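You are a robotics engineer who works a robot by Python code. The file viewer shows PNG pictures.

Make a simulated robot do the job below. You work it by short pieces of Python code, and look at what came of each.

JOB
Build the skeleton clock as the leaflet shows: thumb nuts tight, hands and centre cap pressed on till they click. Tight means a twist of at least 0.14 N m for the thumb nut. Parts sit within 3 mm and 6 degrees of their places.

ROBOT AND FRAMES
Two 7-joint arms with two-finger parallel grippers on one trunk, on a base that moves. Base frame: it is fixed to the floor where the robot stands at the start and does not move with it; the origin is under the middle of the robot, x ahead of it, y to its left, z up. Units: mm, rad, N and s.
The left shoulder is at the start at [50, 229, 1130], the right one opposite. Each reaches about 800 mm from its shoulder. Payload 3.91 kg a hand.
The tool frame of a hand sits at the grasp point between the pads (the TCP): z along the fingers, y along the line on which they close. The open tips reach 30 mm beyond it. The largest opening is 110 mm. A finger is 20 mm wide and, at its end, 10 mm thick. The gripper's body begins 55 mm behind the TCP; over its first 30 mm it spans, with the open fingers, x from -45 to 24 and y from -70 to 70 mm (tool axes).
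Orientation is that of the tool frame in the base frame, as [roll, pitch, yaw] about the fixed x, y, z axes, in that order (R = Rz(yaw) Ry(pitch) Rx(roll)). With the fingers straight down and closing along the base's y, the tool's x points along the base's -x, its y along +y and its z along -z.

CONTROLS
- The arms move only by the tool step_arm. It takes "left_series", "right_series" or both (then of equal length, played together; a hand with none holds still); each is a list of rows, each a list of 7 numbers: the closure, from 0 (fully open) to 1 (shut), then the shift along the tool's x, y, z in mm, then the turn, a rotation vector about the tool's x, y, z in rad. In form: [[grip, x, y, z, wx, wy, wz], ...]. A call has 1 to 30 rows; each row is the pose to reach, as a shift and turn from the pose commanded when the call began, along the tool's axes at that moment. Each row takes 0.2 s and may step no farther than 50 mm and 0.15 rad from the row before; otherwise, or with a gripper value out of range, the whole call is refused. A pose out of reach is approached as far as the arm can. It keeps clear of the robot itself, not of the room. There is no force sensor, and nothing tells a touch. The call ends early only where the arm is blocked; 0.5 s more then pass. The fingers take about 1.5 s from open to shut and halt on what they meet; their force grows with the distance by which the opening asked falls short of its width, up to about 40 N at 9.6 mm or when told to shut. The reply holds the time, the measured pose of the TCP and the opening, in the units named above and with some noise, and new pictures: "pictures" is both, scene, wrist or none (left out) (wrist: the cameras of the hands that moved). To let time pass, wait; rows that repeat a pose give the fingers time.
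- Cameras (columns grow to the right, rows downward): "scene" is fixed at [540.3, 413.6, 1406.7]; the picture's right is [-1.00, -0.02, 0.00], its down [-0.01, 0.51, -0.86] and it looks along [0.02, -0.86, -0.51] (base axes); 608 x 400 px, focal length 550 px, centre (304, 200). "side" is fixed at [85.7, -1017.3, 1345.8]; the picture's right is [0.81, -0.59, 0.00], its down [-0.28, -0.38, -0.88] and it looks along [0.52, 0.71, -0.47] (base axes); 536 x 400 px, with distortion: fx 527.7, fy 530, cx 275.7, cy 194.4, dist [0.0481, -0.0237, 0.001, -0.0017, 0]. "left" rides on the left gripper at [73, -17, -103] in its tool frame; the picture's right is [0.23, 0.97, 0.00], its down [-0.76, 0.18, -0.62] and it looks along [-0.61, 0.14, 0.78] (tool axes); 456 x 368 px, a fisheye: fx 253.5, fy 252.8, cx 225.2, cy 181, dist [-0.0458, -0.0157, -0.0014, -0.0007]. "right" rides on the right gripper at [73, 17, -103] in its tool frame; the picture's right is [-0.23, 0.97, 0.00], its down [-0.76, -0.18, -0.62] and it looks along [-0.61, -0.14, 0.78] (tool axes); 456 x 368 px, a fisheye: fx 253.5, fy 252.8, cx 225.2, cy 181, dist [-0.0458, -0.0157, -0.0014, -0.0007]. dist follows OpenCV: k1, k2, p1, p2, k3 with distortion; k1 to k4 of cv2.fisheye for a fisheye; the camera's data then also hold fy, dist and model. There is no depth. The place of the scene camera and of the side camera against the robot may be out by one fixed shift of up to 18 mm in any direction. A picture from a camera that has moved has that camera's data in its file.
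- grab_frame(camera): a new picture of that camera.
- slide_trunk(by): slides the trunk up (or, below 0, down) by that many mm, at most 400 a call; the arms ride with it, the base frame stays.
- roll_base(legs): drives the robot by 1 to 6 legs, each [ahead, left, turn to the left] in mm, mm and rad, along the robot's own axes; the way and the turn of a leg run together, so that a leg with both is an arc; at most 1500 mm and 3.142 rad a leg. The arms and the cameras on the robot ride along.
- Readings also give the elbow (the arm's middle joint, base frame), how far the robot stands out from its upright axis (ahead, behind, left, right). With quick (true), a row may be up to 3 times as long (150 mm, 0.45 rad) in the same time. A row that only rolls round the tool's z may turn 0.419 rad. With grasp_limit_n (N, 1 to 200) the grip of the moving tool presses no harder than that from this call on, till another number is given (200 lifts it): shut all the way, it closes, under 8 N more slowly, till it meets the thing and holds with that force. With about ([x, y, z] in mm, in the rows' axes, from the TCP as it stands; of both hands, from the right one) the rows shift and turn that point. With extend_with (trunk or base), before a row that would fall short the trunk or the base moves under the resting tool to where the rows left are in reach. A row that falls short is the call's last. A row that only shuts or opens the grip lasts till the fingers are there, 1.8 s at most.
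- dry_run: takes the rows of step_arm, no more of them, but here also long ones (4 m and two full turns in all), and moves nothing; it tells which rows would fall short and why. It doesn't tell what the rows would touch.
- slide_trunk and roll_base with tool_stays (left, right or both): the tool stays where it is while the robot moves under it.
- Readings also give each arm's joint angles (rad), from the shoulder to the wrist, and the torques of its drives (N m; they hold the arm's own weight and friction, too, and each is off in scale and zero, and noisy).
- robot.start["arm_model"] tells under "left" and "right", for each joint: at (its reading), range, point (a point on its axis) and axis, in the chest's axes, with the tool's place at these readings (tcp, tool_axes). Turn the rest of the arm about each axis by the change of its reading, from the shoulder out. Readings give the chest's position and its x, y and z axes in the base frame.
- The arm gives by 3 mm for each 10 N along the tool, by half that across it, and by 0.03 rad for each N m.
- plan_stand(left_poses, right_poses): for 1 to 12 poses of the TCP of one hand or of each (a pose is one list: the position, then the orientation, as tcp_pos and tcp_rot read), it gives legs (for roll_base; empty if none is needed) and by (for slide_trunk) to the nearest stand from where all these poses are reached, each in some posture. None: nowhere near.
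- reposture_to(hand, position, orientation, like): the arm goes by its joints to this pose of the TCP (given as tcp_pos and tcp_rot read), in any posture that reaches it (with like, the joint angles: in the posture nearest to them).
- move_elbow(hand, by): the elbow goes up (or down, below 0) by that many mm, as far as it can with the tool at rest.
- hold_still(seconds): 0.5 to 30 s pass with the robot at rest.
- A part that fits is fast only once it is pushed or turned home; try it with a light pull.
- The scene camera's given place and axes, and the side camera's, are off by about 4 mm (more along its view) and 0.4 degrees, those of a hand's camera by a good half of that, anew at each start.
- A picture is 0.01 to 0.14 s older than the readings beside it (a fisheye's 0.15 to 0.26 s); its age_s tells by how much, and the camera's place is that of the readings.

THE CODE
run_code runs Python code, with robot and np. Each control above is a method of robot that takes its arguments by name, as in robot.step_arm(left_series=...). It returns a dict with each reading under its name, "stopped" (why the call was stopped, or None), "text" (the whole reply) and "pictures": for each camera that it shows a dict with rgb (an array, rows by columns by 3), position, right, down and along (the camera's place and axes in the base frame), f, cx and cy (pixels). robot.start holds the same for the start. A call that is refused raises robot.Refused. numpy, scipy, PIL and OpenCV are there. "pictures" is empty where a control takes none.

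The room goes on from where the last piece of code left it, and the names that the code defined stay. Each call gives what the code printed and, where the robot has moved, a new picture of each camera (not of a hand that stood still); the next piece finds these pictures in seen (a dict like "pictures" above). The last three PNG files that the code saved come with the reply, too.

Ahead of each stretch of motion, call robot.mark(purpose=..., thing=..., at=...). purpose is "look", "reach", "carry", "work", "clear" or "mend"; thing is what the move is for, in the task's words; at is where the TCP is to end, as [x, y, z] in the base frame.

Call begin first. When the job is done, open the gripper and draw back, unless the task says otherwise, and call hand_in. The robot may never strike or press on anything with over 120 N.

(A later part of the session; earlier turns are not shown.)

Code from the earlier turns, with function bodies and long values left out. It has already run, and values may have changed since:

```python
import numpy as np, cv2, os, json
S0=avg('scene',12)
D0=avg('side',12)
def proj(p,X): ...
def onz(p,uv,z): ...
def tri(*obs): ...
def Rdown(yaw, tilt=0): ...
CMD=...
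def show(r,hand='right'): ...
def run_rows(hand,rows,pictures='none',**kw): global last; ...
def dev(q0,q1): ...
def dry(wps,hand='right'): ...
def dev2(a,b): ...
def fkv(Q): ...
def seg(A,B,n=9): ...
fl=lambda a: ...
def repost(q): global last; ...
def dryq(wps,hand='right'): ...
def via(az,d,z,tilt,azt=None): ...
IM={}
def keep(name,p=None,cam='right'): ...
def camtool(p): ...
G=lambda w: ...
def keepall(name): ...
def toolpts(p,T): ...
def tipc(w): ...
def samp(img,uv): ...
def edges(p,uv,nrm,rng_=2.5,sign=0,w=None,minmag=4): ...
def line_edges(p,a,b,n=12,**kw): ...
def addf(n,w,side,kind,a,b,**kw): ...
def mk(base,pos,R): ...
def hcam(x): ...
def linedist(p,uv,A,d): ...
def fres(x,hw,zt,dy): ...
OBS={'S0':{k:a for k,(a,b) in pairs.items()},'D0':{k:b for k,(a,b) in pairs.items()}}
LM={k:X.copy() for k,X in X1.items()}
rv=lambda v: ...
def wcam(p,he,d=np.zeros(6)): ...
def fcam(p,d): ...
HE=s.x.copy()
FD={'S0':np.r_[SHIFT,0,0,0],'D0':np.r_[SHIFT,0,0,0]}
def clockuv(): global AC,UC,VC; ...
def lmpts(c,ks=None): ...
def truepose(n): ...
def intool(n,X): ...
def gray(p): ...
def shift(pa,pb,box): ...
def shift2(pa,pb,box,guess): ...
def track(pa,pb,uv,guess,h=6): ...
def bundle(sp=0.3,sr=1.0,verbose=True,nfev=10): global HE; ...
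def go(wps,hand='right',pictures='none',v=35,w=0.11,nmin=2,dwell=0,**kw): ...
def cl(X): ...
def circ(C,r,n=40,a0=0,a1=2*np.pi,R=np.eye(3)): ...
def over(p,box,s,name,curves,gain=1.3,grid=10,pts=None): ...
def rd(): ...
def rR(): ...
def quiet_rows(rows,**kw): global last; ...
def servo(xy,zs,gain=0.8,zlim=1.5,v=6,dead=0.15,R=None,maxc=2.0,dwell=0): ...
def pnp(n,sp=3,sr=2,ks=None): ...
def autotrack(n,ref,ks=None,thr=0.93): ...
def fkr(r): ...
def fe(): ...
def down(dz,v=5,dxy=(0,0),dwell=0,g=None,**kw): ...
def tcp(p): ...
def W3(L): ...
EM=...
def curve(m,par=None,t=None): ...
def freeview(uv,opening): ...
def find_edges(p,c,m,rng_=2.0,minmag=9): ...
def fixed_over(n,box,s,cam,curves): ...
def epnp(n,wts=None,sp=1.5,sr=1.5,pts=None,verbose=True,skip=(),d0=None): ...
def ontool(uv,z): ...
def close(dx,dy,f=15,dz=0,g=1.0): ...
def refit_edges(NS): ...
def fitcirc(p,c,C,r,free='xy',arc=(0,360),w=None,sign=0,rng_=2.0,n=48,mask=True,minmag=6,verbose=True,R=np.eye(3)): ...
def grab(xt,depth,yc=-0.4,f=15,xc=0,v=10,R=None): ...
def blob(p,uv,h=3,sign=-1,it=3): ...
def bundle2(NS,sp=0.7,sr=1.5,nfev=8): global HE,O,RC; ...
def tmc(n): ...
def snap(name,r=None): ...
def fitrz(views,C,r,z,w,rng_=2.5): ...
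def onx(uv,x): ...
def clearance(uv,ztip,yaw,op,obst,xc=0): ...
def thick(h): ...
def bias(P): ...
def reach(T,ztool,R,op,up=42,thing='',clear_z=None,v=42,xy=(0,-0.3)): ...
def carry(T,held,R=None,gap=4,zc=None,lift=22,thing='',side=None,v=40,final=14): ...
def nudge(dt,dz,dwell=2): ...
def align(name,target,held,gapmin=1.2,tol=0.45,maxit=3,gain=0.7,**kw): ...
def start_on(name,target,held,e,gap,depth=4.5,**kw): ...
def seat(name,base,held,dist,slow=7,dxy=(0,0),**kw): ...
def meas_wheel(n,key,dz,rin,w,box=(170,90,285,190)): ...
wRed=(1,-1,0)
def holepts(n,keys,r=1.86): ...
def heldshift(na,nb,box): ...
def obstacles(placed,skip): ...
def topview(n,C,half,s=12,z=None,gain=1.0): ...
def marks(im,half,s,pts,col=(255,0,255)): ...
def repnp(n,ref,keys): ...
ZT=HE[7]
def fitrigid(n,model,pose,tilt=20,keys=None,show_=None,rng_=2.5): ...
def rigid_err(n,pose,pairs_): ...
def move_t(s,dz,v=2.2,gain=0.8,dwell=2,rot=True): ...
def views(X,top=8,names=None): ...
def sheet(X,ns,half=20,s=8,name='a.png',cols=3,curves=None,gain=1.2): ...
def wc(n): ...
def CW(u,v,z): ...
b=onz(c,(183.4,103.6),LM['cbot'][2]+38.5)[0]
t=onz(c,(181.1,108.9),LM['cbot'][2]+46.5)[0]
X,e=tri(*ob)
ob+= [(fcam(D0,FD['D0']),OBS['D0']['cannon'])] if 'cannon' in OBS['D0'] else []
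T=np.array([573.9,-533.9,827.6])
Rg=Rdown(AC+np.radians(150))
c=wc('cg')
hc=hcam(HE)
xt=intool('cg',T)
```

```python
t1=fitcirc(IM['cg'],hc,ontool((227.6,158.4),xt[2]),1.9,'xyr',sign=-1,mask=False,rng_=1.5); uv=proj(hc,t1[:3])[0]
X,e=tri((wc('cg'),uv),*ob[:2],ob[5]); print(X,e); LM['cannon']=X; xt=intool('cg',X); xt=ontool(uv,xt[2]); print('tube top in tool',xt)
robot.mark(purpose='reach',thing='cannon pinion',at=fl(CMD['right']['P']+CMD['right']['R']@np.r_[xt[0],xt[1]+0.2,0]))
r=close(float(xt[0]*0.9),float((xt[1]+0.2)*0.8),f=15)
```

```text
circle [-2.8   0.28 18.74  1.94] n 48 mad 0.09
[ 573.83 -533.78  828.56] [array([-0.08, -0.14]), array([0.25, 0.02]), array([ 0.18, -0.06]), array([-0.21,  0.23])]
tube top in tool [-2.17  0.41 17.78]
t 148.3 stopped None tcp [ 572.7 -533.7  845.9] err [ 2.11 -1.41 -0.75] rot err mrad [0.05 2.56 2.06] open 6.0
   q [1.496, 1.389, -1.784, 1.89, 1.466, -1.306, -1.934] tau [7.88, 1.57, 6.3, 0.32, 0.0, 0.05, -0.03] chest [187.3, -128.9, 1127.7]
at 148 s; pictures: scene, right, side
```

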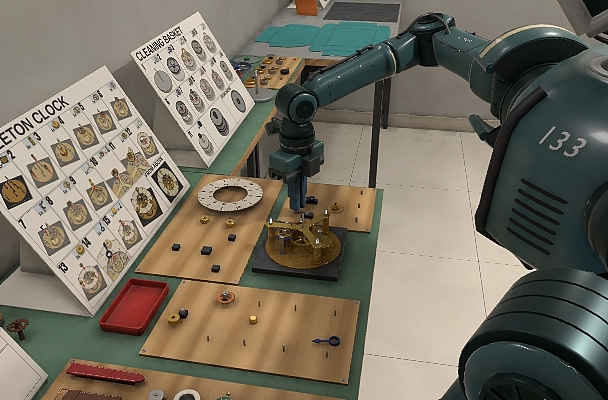

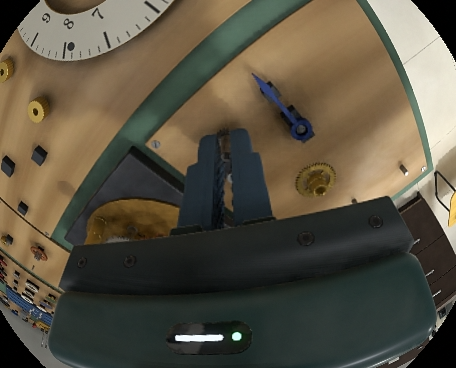

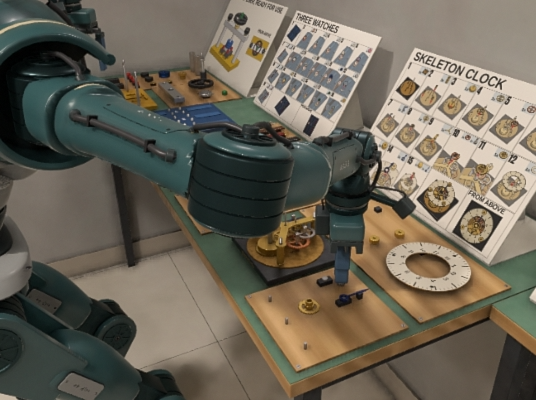

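```python
keepall('cc'); epnp('cc',sp=3); print('tmc',tmc('cc')); xt=intool('cc',LM['cannon']); print(xt)
over(IM['cc'],(195,115,260,180),14,'b.png',[proj(hc,circ(xt,3.4)),proj(hc,circ(xt,1.9)),proj(hc,circ(xt+[0,0,20],6.3))],gain=1.8);
```

```text
cc d [ 0.55 -0.92  0.22  0.55 -1.31 -0.55] sd [0.12 0.19 0.16] rim:33/0.0/0.1 Cnear:8/0.5/0.5 Cfar:27/0.3/0.3 Cleft:6/0.2/0.2 Cright:33/-0.0/0.1 Aright:5/0.9/0.9 Aleft:25/0.2/0.2 Bnear:60/0.2/0.2
tmc [ 2.67 -2.33 -0.53]
[-0.06 -1.02 17.56]
at 148 s; pictures: b.png
```

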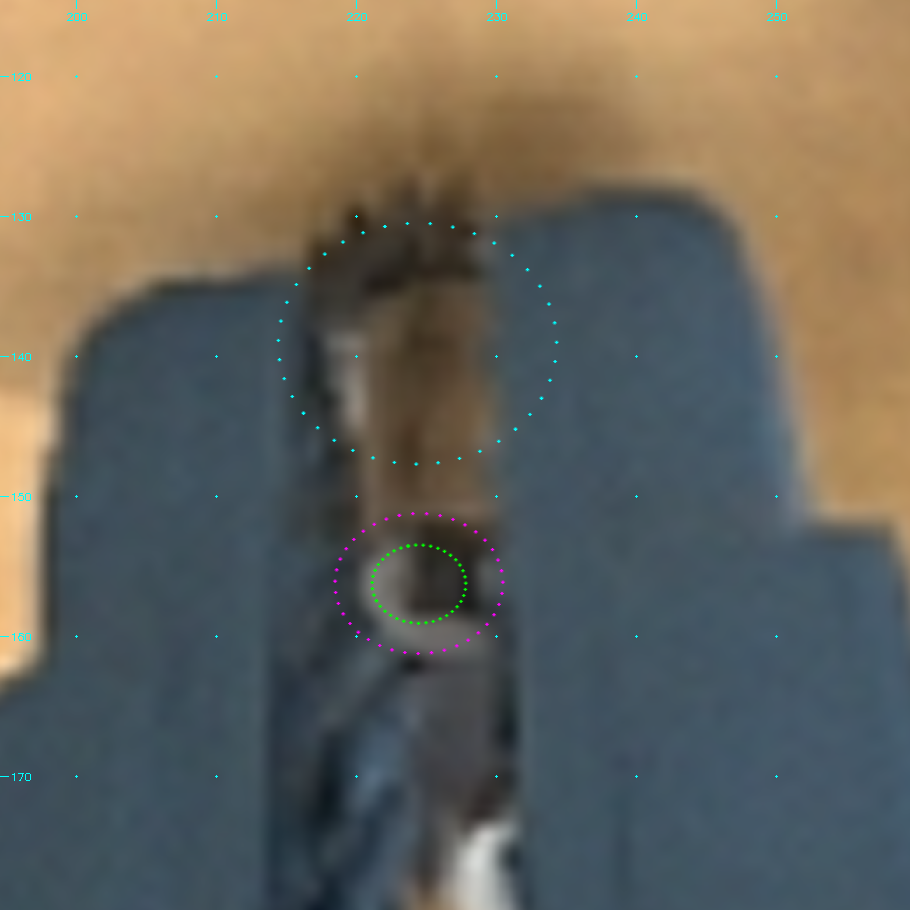

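```python
top=ontool((226.5,155.8),17.6); print(top); held=np.array([top[0],-0.05,42.1])
r=carry(LM['ctop'],held,R=Rdown(AC+np.radians(155)),gap=4,lift=16,thing='cannon pinion',final=8)
```

```text
[-0.07  0.18 17.6 ]
t 150.8 stopped None tcp [ 560.2 -401.1  928.2] err [ 1.97  1.2  -0.61] rot err mrad [-0.08 -1.16  0.79] open 6.0
   q [1.7, 1.182, -1.747, 2.15, 1.58, -1.494, -1.573] tau [8.82, -0.44, 6.1, 0.43, -0.05, -0.02, -0.03] chest [187.2, -128.9, 1128.0]
at 151 s; pictures: scene, right, side
```

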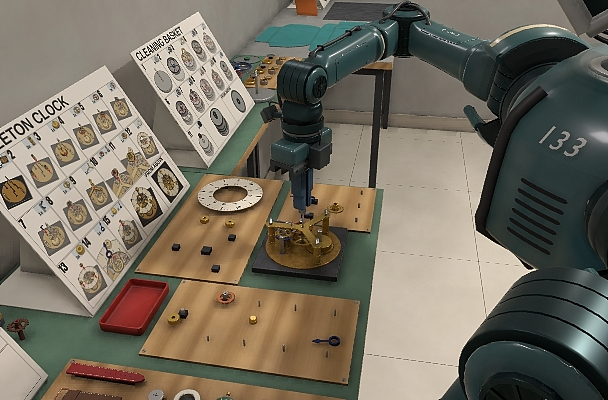

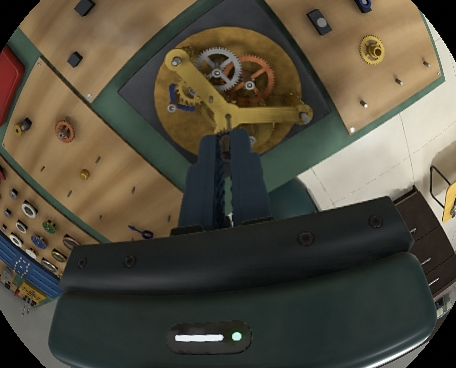

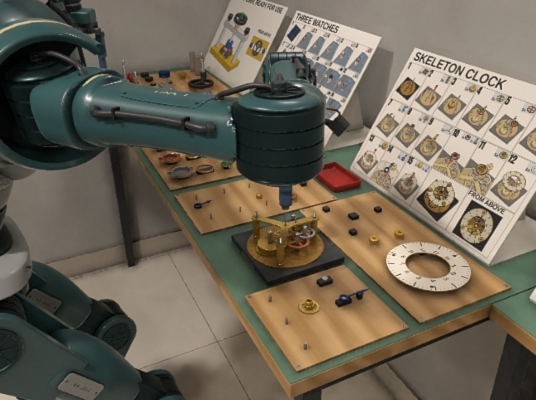

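```python
keepall('cs'); epnp('cs'); c=wc('cs'); print('tmc',tmc('cs'),'fe',fe()); x=intool('cs',LM['ctop']); print('pin-held',x-held)
over(IM['cs'],(150,30,330,180),6,'a.png',[lmpts(c),proj(c,circ(LM['cbot'],EM['rim']['par'][0],120))],gain=1.5)
over(IM['cs'],(195,105,260,170),14,'b.png',[proj(hc,circ(top,3.4)),proj(hc,circ(held,6.3)),proj(hc,circ(x,1.5)),proj(c,circ(CW(0,0,38.5),1.5))],gain=1.8);
```

```text
cs d [ 1.1  -0.94  1.22  0.21 -0.29  0.14] sd [0.15 0.14 0.11] rim:90/-0.0/0.1 Cnear:32/0.2/0.2 Cleft:33/0.0/0.1 Cright:8/-0.0/0.0 Aright:45/0.1/0.2 Aleft:44/0.1/0.1 Afar:29/-0.2/0.2 Bnear:28/-0.1/0.1 Bleft:27/-0.0/0.1
tmc [3.07 0.25 0.62] fe [2.03 0.12 1.24]
pin-held [-0.74  1.94  4.64]
at 151 s; pictures: a.png, b.png
```

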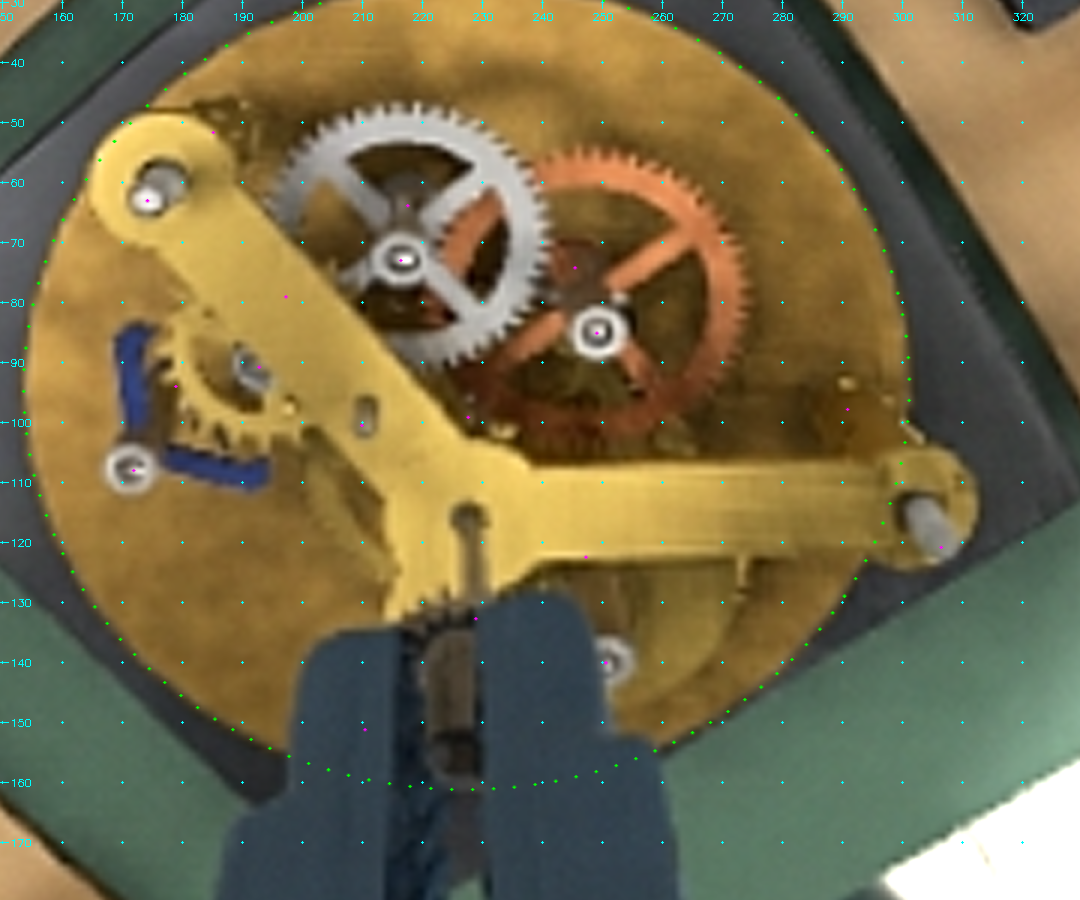

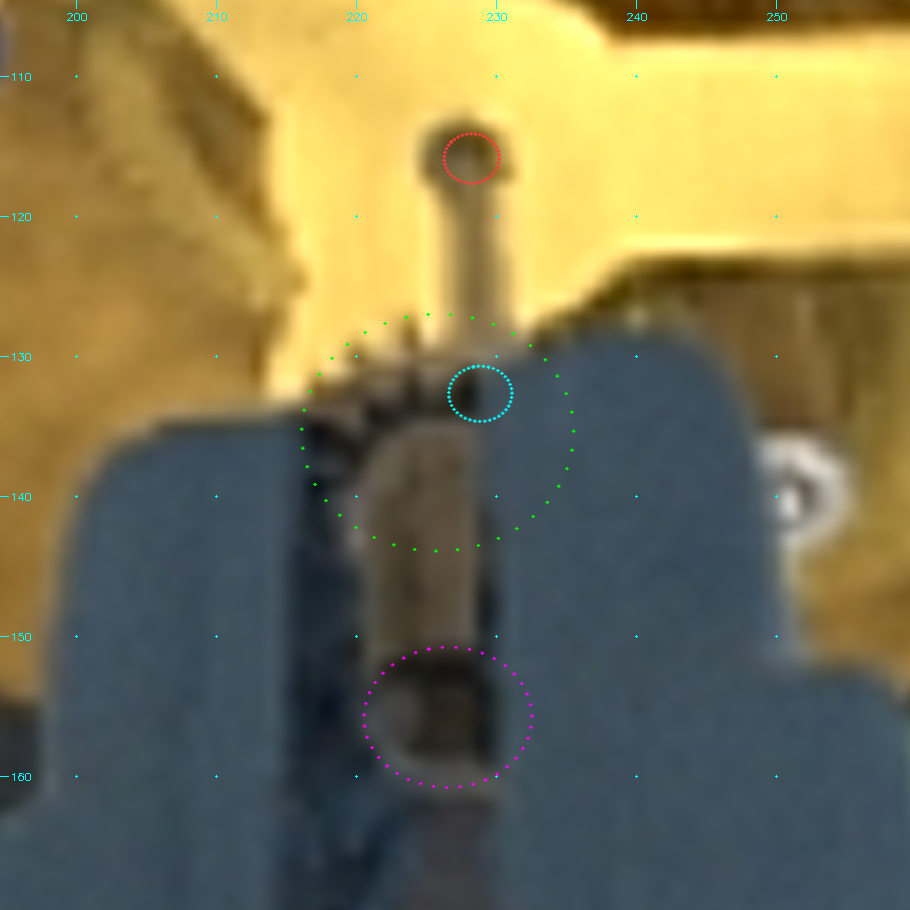

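```python
e=(x-held)[:2]; nudge(0.85*e,2.8); snap('cs1'); epnp('cs1',verbose=False); x=intool('cs1',LM['ctop']); print('pin-held',x-held)
```

```text
pin-held [ 0.19 -0.77  2.08]
at 152 s; pictures: scene, right, side
```

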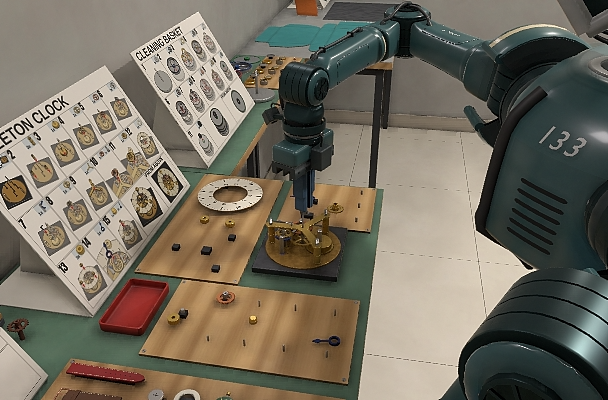

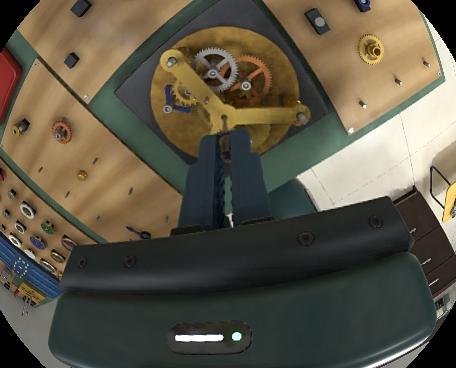

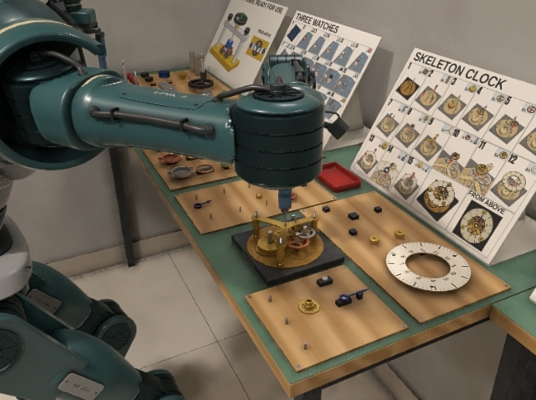

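```python
e=(x-held)[:2]; d=start_on('ci',LM['ctop'],held,e,(x-held)[2],depth=4.5)
c=wc('ci'); over(IM['ci'],(195,105,260,170),14,'b.png',[proj(hc,circ(top,3.4)),proj(hc,circ(held,6.3)),proj(c,circ(CW(0,0,38.5),1.5))],gain=1.8);
```

```text
down 6.6 fk [ 558.59 -404.    920.05] lag [ 0.93 -0.15  0.68] fk-cmd [ 1.53 -0.97  0.63] op 6.0 tau [9.3, -0.67, 6.09, 0.51, 0.07, -0.06, -0.01] 
ci pin-held [-0.26 -0.32 -5.  ]
at 153 s; pictures: scene, right, side, b.png
```

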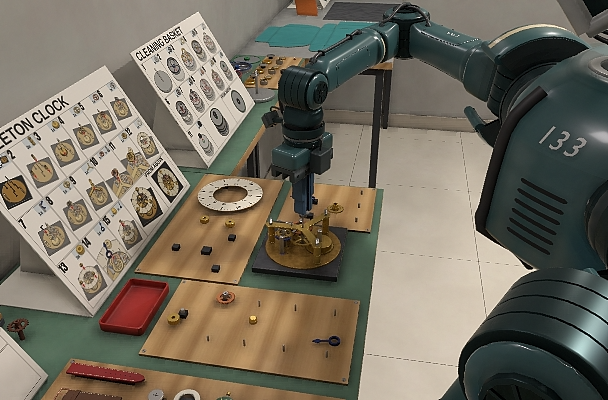

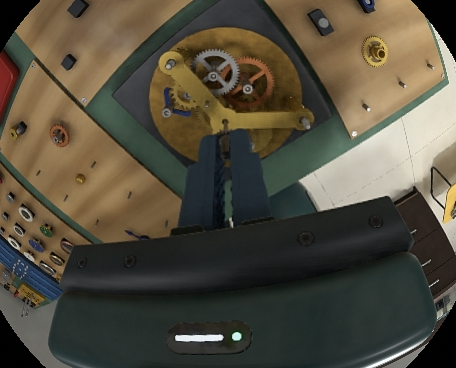

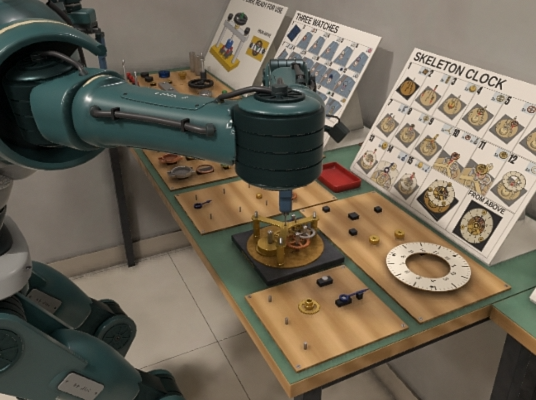

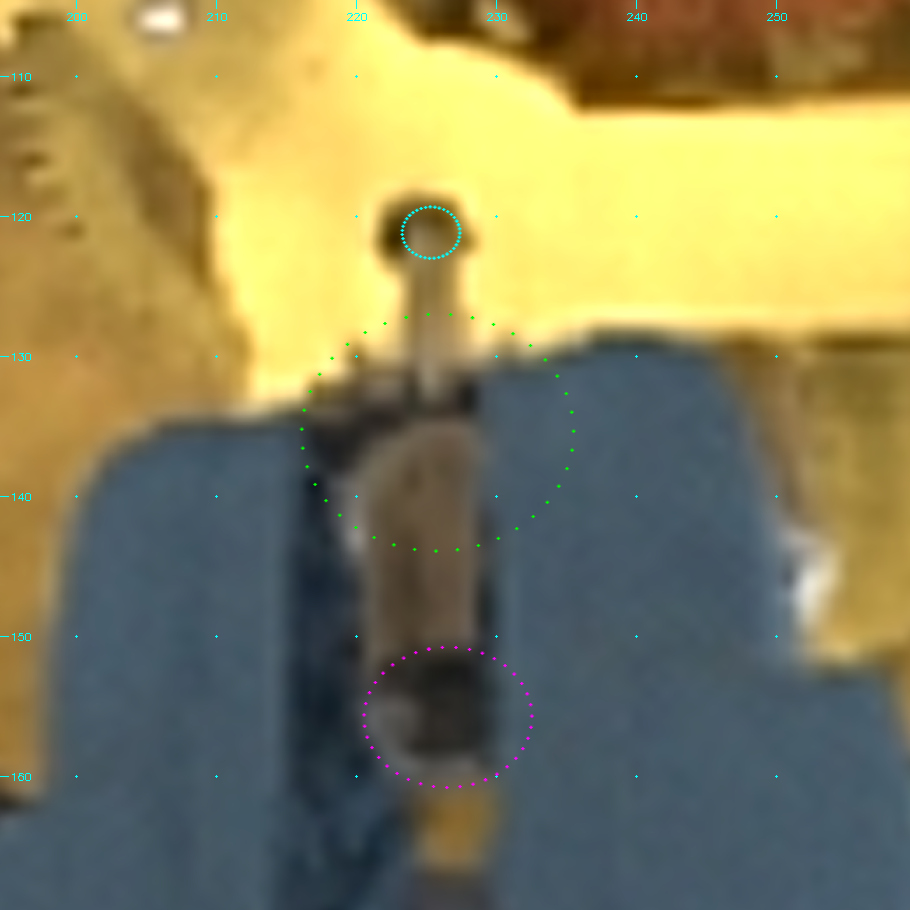

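```python
d=seat('cd',CW(0,0,38.5),held,23.7,slow=6)
c=wc('cd'); over(IM['cd'],(195,105,260,170),14,'b.png',[proj(hc,circ(top,3.4)),proj(hc,circ(held,6.3)),proj(c,circ(LM['ctop'],1.5))],gain=1.8);
```

```text
lag [0.64 0.71 1.81] tau [7.9, -0.09, 4.58, 1.16, 0.3, -0.5, -0.02] op 6.0
cd base-held [-0.43 -0.28  0.63]
at 154 s; pictures: scene, right, side, b.png
```

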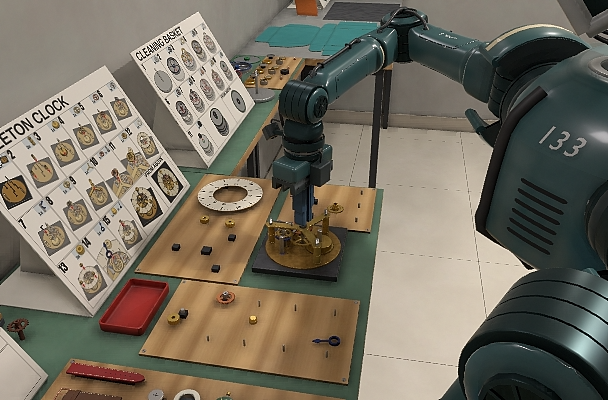

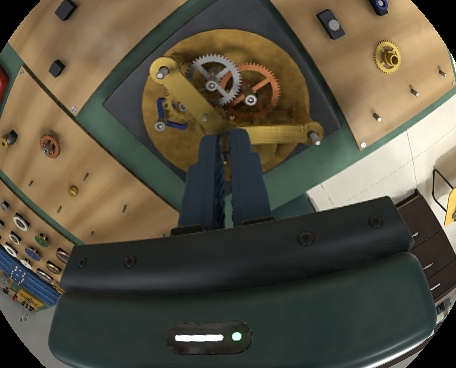

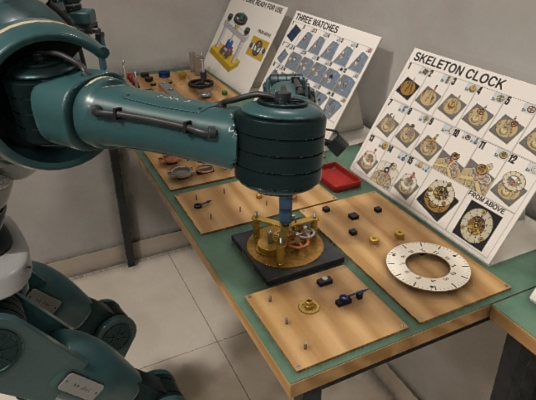

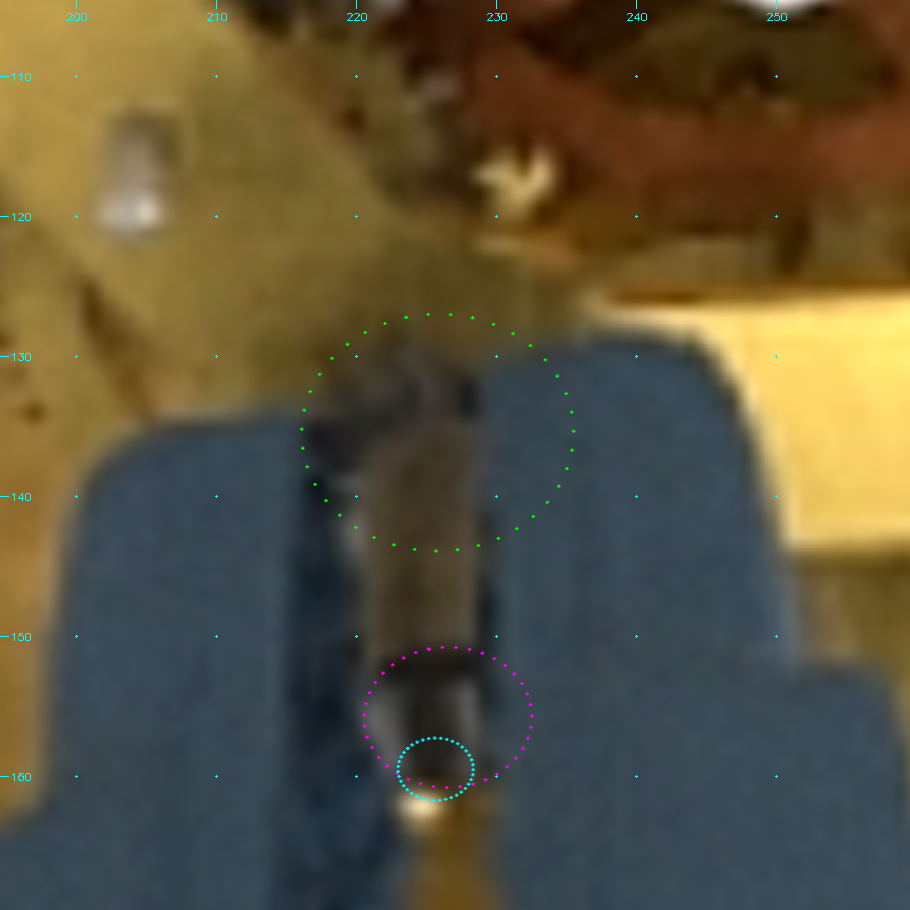

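```python
robot.mark(purpose='clear',thing='cannon pinion',at=fl(CMD['right']['P']+[0,0,24]))
r=quiet_rows([[G(20),0,0,0,0,0,0]]); print(r['right_opening']); snap('cr'); epnp('cr',verbose=False)
Rg=Rdown(AC+np.radians(166))
r=reach(LM['redsmall'],ZT-5.5,Rg,20,up=24,thing='minute wheel')
c=wc('cr'); over(IM['cr'],(185,100,265,180),11,'b.png',[proj(c,circ(CW(0,0,63),3.4)),proj(c,circ(CW(0,0,38.5),6.3)),proj(c,circ(LM['ctop'],1.5)),proj(c,circ(LM['mpin'],1.3))],gain=1.6);
```

```text
20.0
t 157.5 stopped None tcp [ 680.9 -261.   844.9] err [ 2.94  0.35 -0.79] rot err mrad [ 2.37 -1.04 -0.2 ] open 20.0
   q [1.492, 0.55, -1.751, 1.56, 1.506, -1.344, -1.703] tau [15.11, 0.62, 6.39, 0.96, -0.05, 0.03, 0.04] chest [186.3, -128.6, 1128.4]
at 158 s; pictures: scene, right, side, b.png
```

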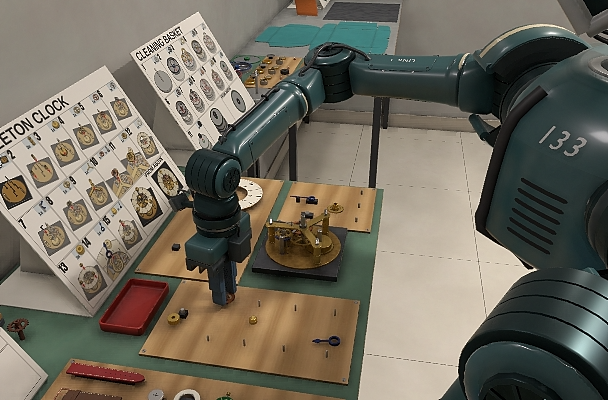

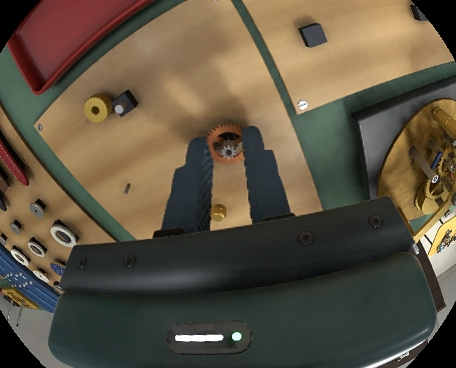

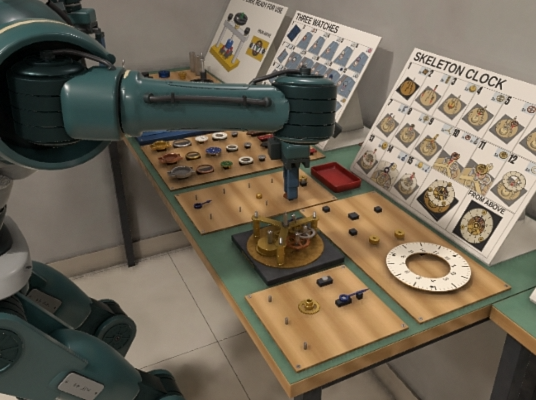

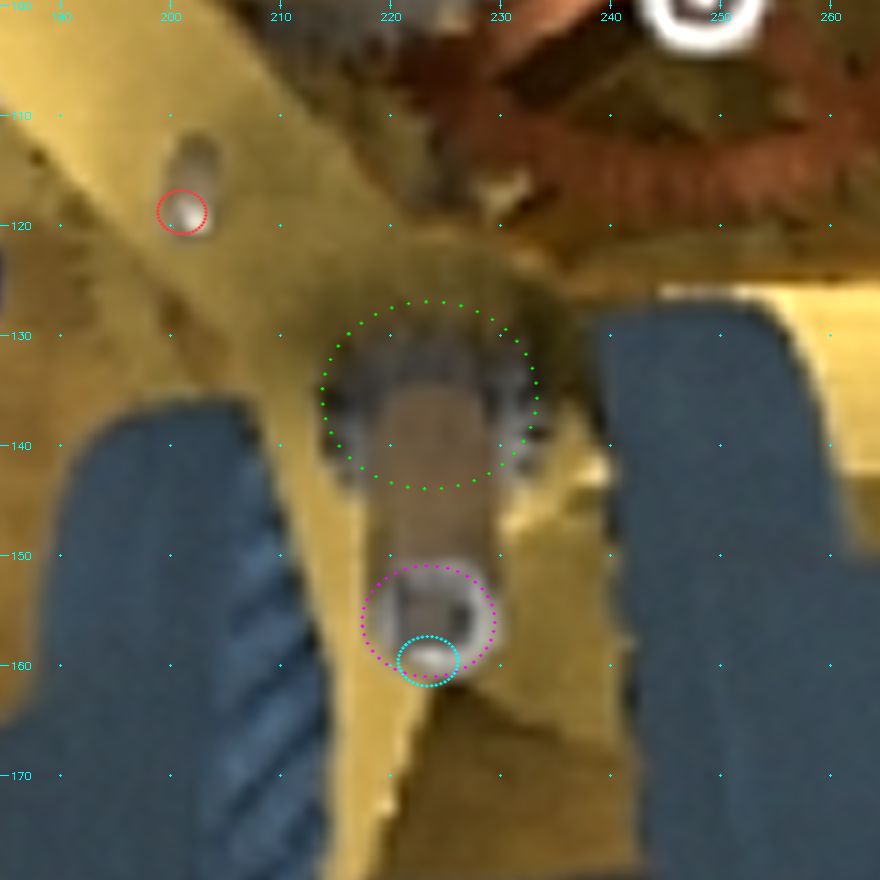

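```python
c=wc('cr'); print(cl(onz(c,(202.0,113.6),LM['cbot'][2]+38.5)[0]),cl(onz(c,(201.6,118.9),LM['cbot'][2]+46.5)[0]))
keepall('mg'); epnp('mg',sp=3); print('tmc',tmc('mg'),fe()); c=wc('mg')
xt=intool('mg',LM['redsmall']); print(xt)
over(IM['mg'],(0,0,456,260),2.6,'a.png',[lmpts(c)],grid=20)
over(IM['mg'],(195,110,265,180),13,'b.png',[proj(hc,circ(xt,4.7)),proj(hc,circ(xt,1.8)),proj(hc,circ(xt+[0,0,8.3],15,80))],gain=1.5);
```

```text
[20.61  0.67 38.5 ] [20.34  0.39 46.5 ]
mg d [ 0.87 -0.89  1.29 -1.28 -0.29 -1.13] sd [0.18 0.12 0.17] rim:38/0.2/0.7 Aright:34/-0.2/0.2 Aleft:25/0.2/0.2 Afar:28/-0.2/0.2 Bnear:27/1.2/1.2 Bleft:15/-0.1/0.1
tmc [ 3.8  -0.54  0.5 ] [ 1.38 -0.55  0.31]
[-1.57  0.8  24.06]
at 158 s; pictures: a.png, b.png
```

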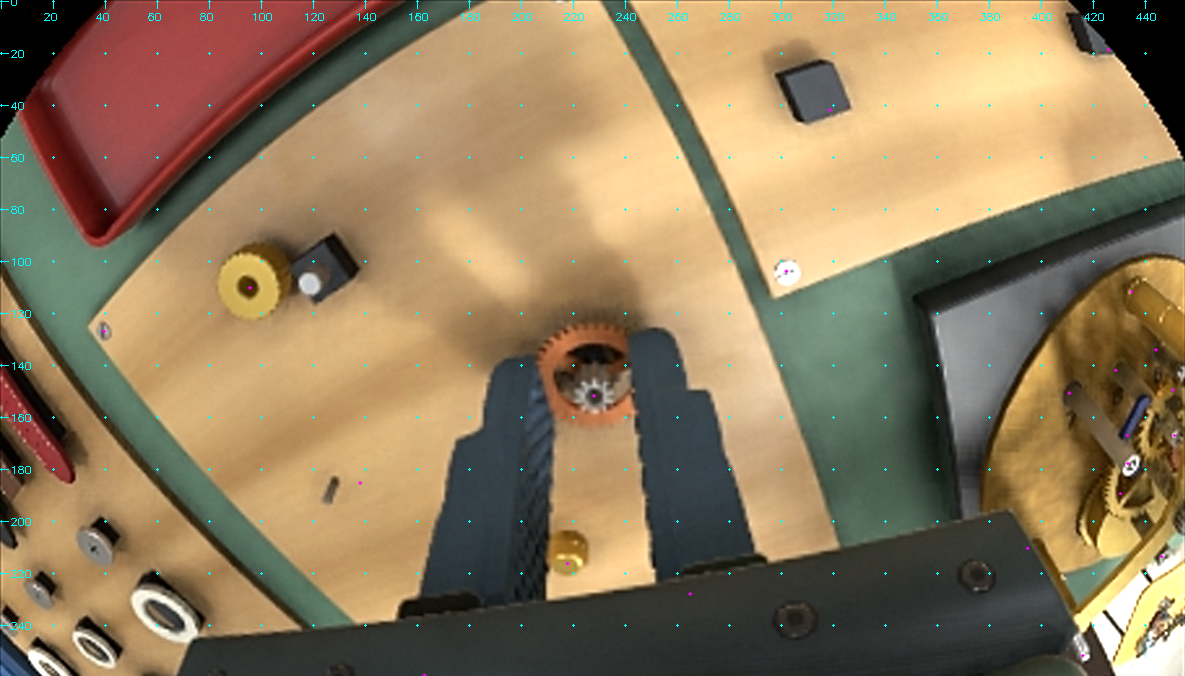

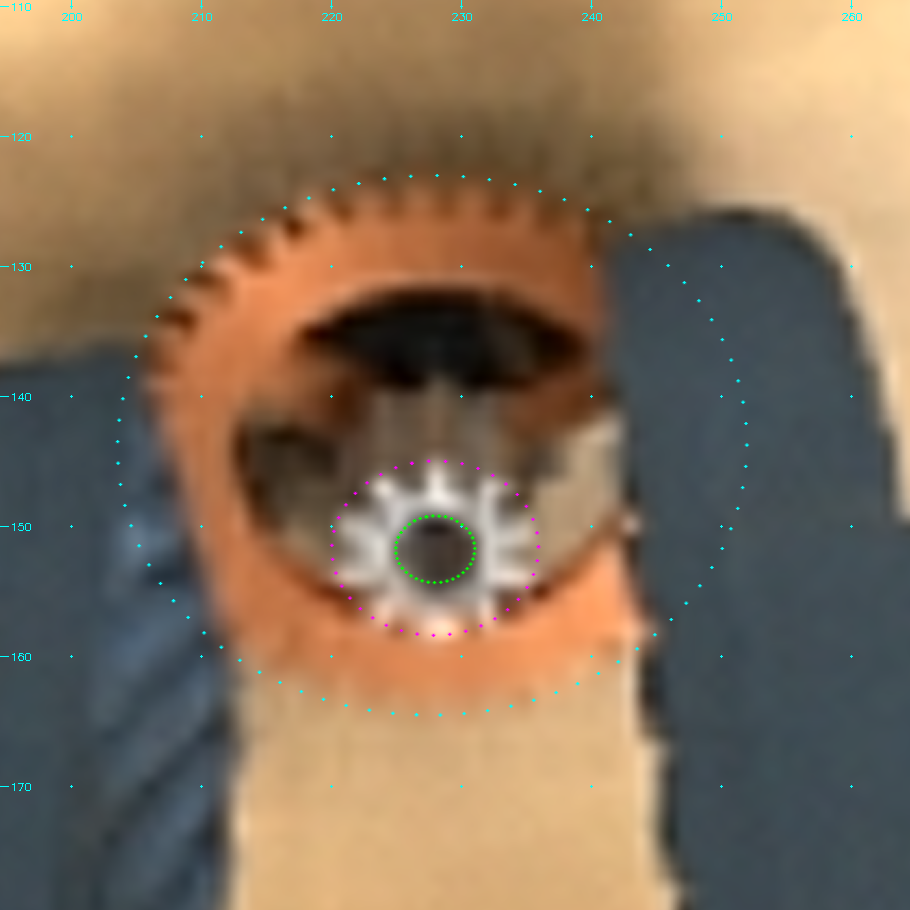

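```python
LM['mpin']=CW(20.5,0.55,46.5)
t1=fitcirc(IM['mg'],hc,xt,1.8,'xy',sign=-1,mask=False,rng_=1.5)
robot.mark(purpose='reach',thing='minute wheel',at=fl(CMD['right']['P']+CMD['right']['R']@np.r_[t1[0],t1[1],0.8]))
r=close(float(t1[0]*0.85),float((t1[1]+0.1)*0.6),f=15,dz=0.8)
```

```text
circle [-1.74  0.86 24.06  1.8 ] n 48 mad 0.3
t 159.2 stopped None tcp [ 678.5 -261.   844.9] err [2.12 0.28 0.01] rot err mrad [ 3.69 -0.52  2.8 ] open 5.3
   q [1.508, 0.548, -1.775, 1.569, 1.515, -1.33, -1.698] tau [14.8, 0.43, 6.55, 0.74, -0.04, 0.02, 0.01] chest [186.3, -128.6, 1128.7]
at 159 s; pictures: scene, right, side
```

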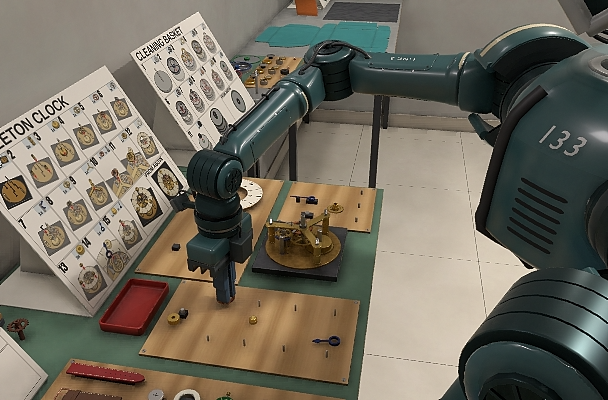

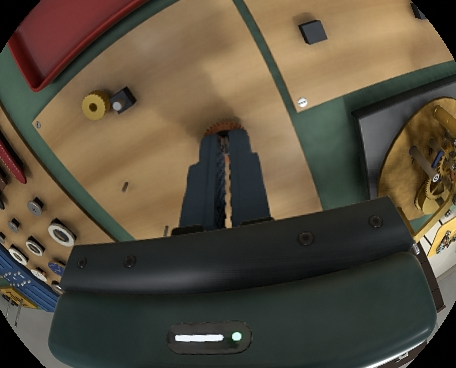

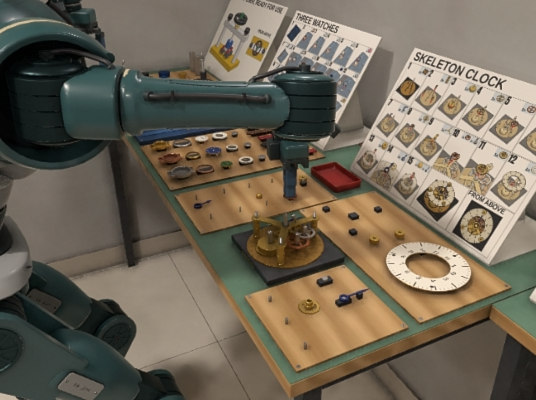

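```python
keepall('mc'); epnp('mc',sp=3); print('tmc',tmc('mc'),fe()); c=wc('mc')
xt=intool('mc',LM['redsmall']); print(xt)
a0=fitcirc(IM['mg'],hc,np.r_[t1[:2],t1[2]+8.3],9.6,'xyr',arc=(-45,45),w=-np.array(wRed),mask=False,rng_=2.5); a0=fitcirc(IM['mg'],hc,np.r_[t1[:2],t1[2]+8.3],9.6,'r',arc=(-35,35),w=-np.array(wRed),mask=False,rng_=2.5)
a1=fitcirc(IM['mc'],hc,np.r_[xt[0],-0.2,xt[2]+8.3],a0[3],'x',arc=(-30,30),w=-np.array(wRed),mask=False,rng_=2.5,minmag=3)
over(IM['mc'],(195,110,265,180),13,'b.png',[proj(hc,circ(xt,4.7)),proj(hc,circ(xt,1.8)),proj(hc,circ(a1[:3],14.5,80)),proj(hc,circ(a1[:3],a1[3],80))],gain=2);
```

```text
mc d [ 1.08 -0.27  0.08 -0.56 -0.73 -1.01] sd [0.19 0.12 0.16] rim:38/0.1/0.5 Aright:33/-0.2/0.2 Aleft:26/0.0/0.1 Afar:27/-0.3/0.3 Bnear:28/1.1/1.1 Bleft:15/-0.1/0.1
tmc [3.2  0.01 0.09] [1.09 0.18 1.14]
[ 0.7   0.53 22.85]
circle [-2.77  0.6  32.36 10.26] n 41 mad 0.11
circle [-1.74  0.86 32.36  9.24] n 48 mad 0.1
circle [ 0.7  -0.2  31.15  9.24] n 48 mad 0.15
at 159 s; pictures: b.png
```

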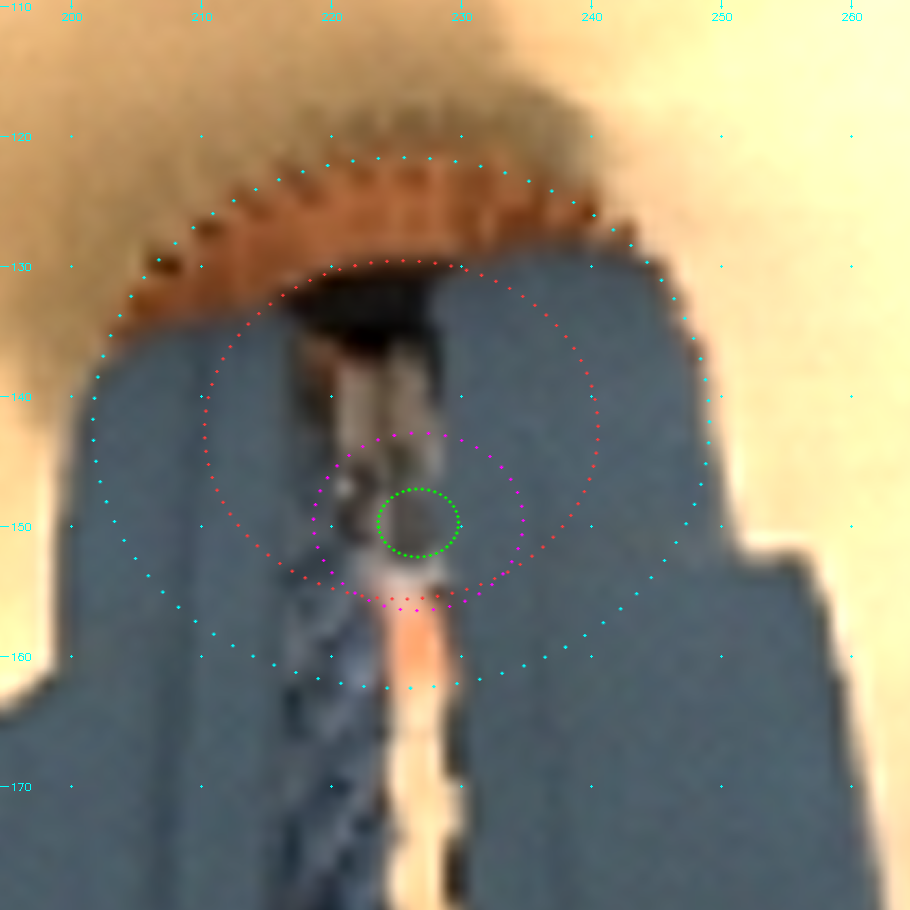

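```python
held=np.array([0.7,0.0,33.2]); top=np.array([0.7,0.0,22.85])
r=carry(LM['mpin'],held,R=Rdown(AC+np.radians(170)),gap=3.5,lift=16,thing='minute wheel',side=UC*2,final=12)
```

```text
t 161.9 stopped None tcp [ 579.5 -404.   900.6] err [2.18 1.03 1.7 ] rot err mrad [ 1.5  -0.53  1.99] open 5.4
   q [1.59, 1.14, -1.735, 2.061, 1.508, -1.436, -1.874] tau [10.69, 0.15, 6.15, 0.71, 0.01, -0.02, 0.03] chest [188.2, -128.2, 1130.2]
at 162 s; pictures: scene, right, side
```

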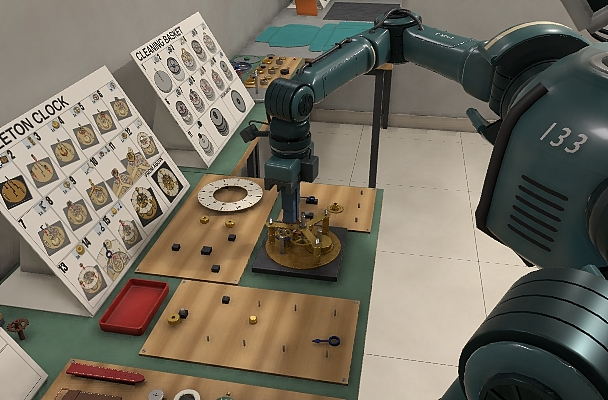

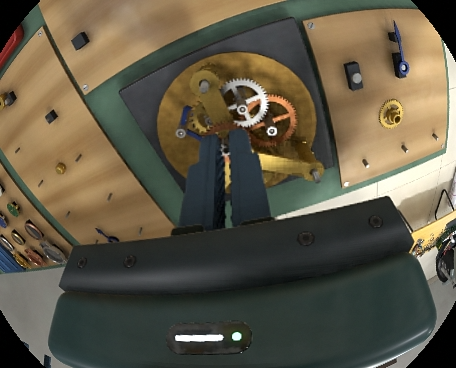

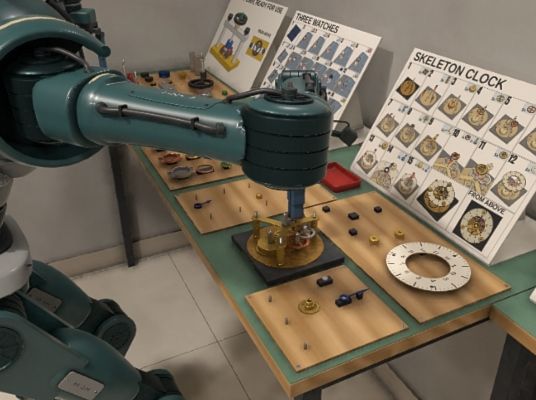

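```python
keepall('ms'); epnp('ms'); c=wc('ms'); print('tmc',tmc('ms'),'fe',fe()); x=intool('ms',LM['mpin']); print('pin-held',x-held)
over(IM['ms'],(150,40,330,190),6,'a.png',[lmpts(c),proj(c,circ(LM['cbot'],EM['rim']['par'][0],120))],gain=1.5)
over(IM['ms'],(195,110,265,180),13,'b.png',[proj(hc,circ(top,1.8)),proj(hc,circ(a1[:3],14.5,80)),proj(hc,circ(a1[:3],a1[3],80)),proj(c,circ(LM['mpin'],1.3)),proj(c,circ(LM['mpin']-[0,0,8],1.3))],gain=2);
```

```text
ms d [ 1.24 -1.14 -0.72 -0.81 -1.28  0.4 ] sd [0.1  0.11 0.11] rim:85/-0.0/0.1 Cnear:32/0.3/0.3 Cfar:22/0.1/0.1 Cleft:36/0.1/0.2 Cright:22/-0.3/0.3 Aright:52/0.2/0.4 Aleft:34/0.2/0.2 Afar:16/-0.2/0.2 Bnear:35/-0.1/0.1 Bleft:21/-0.1/0.1
tmc [ 3.41 -0.11  0.97] fe [ 3.81  0.34 -0.17]
pin-held [-1.21  1.18  4.13]
at 162 s; pictures: a.png, b.png
```

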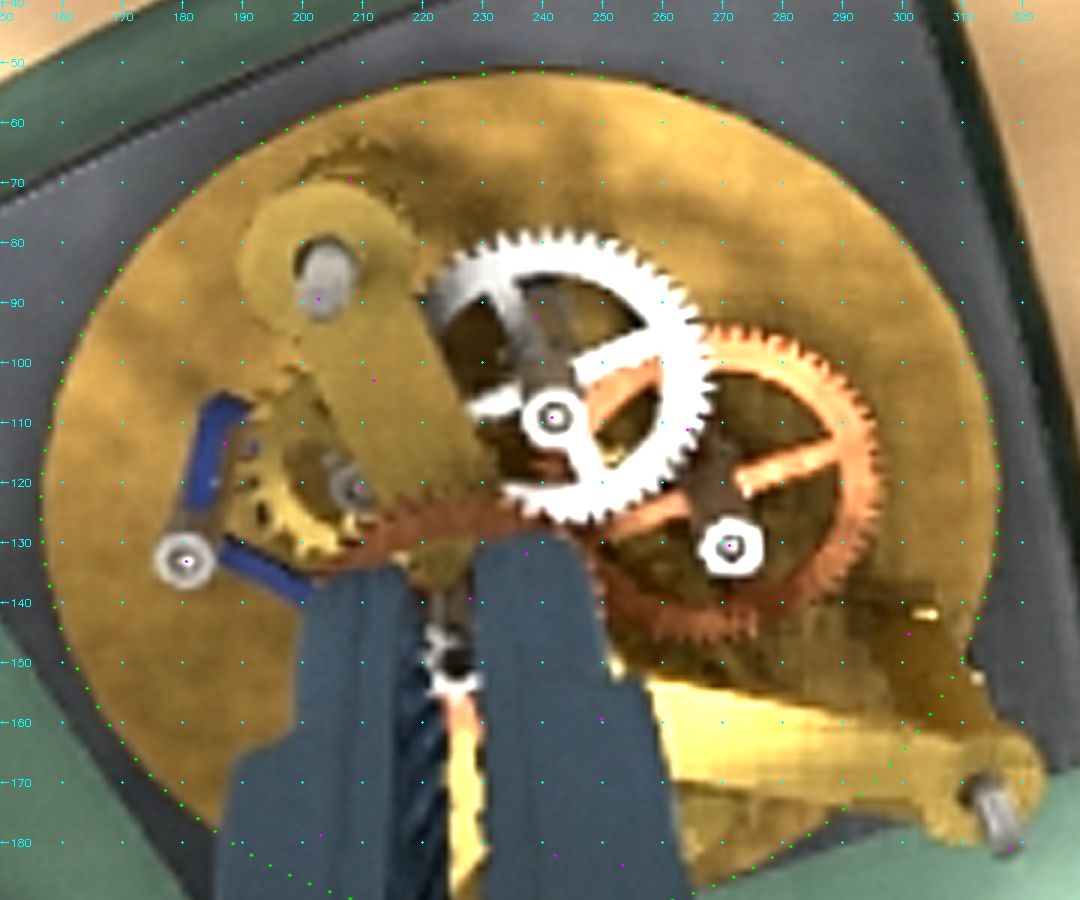

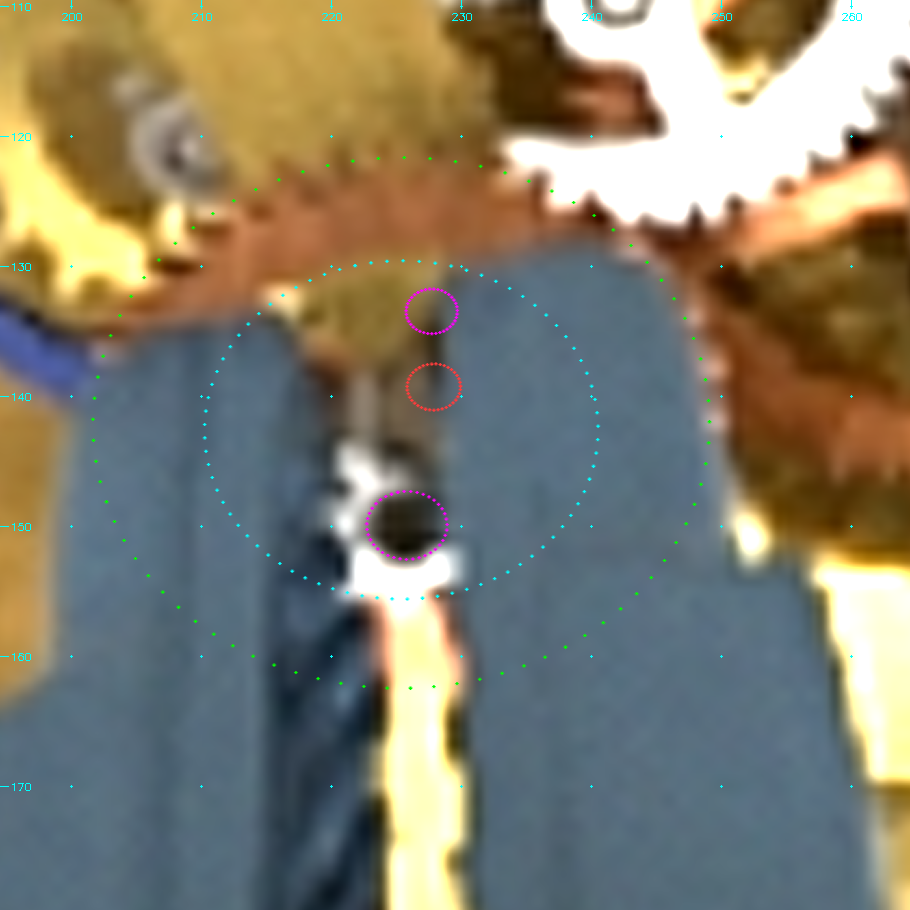

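```python
e=(x-held)[:2]; nudge(0.65*e,2.4); snap('ms1'); epnp('ms1',verbose=False); x=intool('ms1',LM['mpin']); print('pin-held',x-held)
```

```text
pin-held [-0.62  0.16  1.78]
at 163 s; pictures: scene, right, side
```

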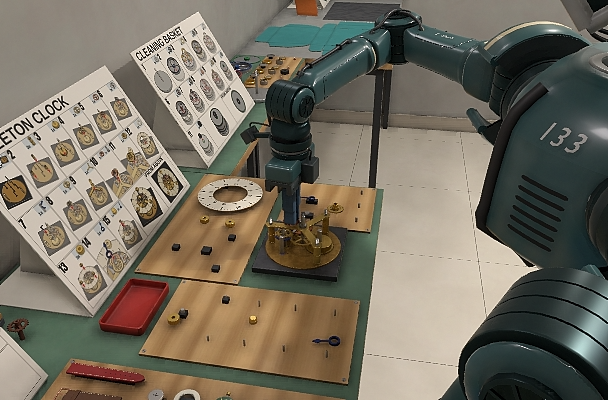

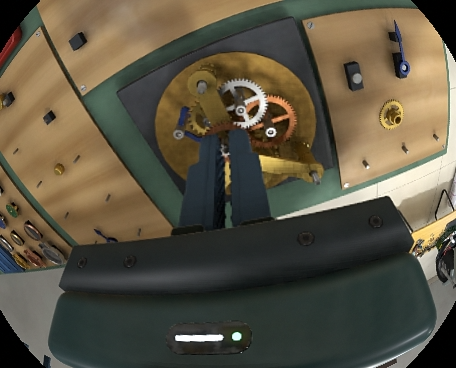

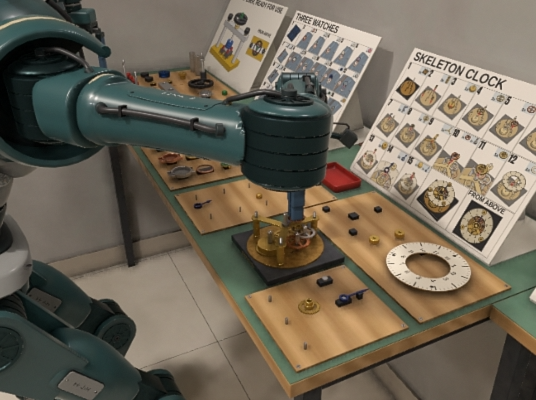

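```python
e=(x-held)[:2]; d=start_on('mi',LM['mpin'],held,e,(x-held)[2],depth=3.8)
c=wc('mi'); over(IM['mi'],(195,110,265,180),13,'b.png',[proj(hc,circ(top,1.8)),proj(hc,circ(a1[:3],14.5,80)),proj(hc,circ(a1[:3],a1[3],80)),proj(c,circ(LM['mpin']-[0,0,8],1.3))],gain=2);
```

```text
down 5.6 fk [ 578.67 -404.93  889.71] lag [-1.6   0.29 -0.89] fk-cmd [ 2.66  0.53 -1.21] op 5.4 tau [10.25, 0.97, 6.3, 0.8, -0.07, 0.04, 0.01] 
mi pin-held [ 0.67 -0.39 -5.01]
at 164 s; pictures: scene, right, side, b.png
```

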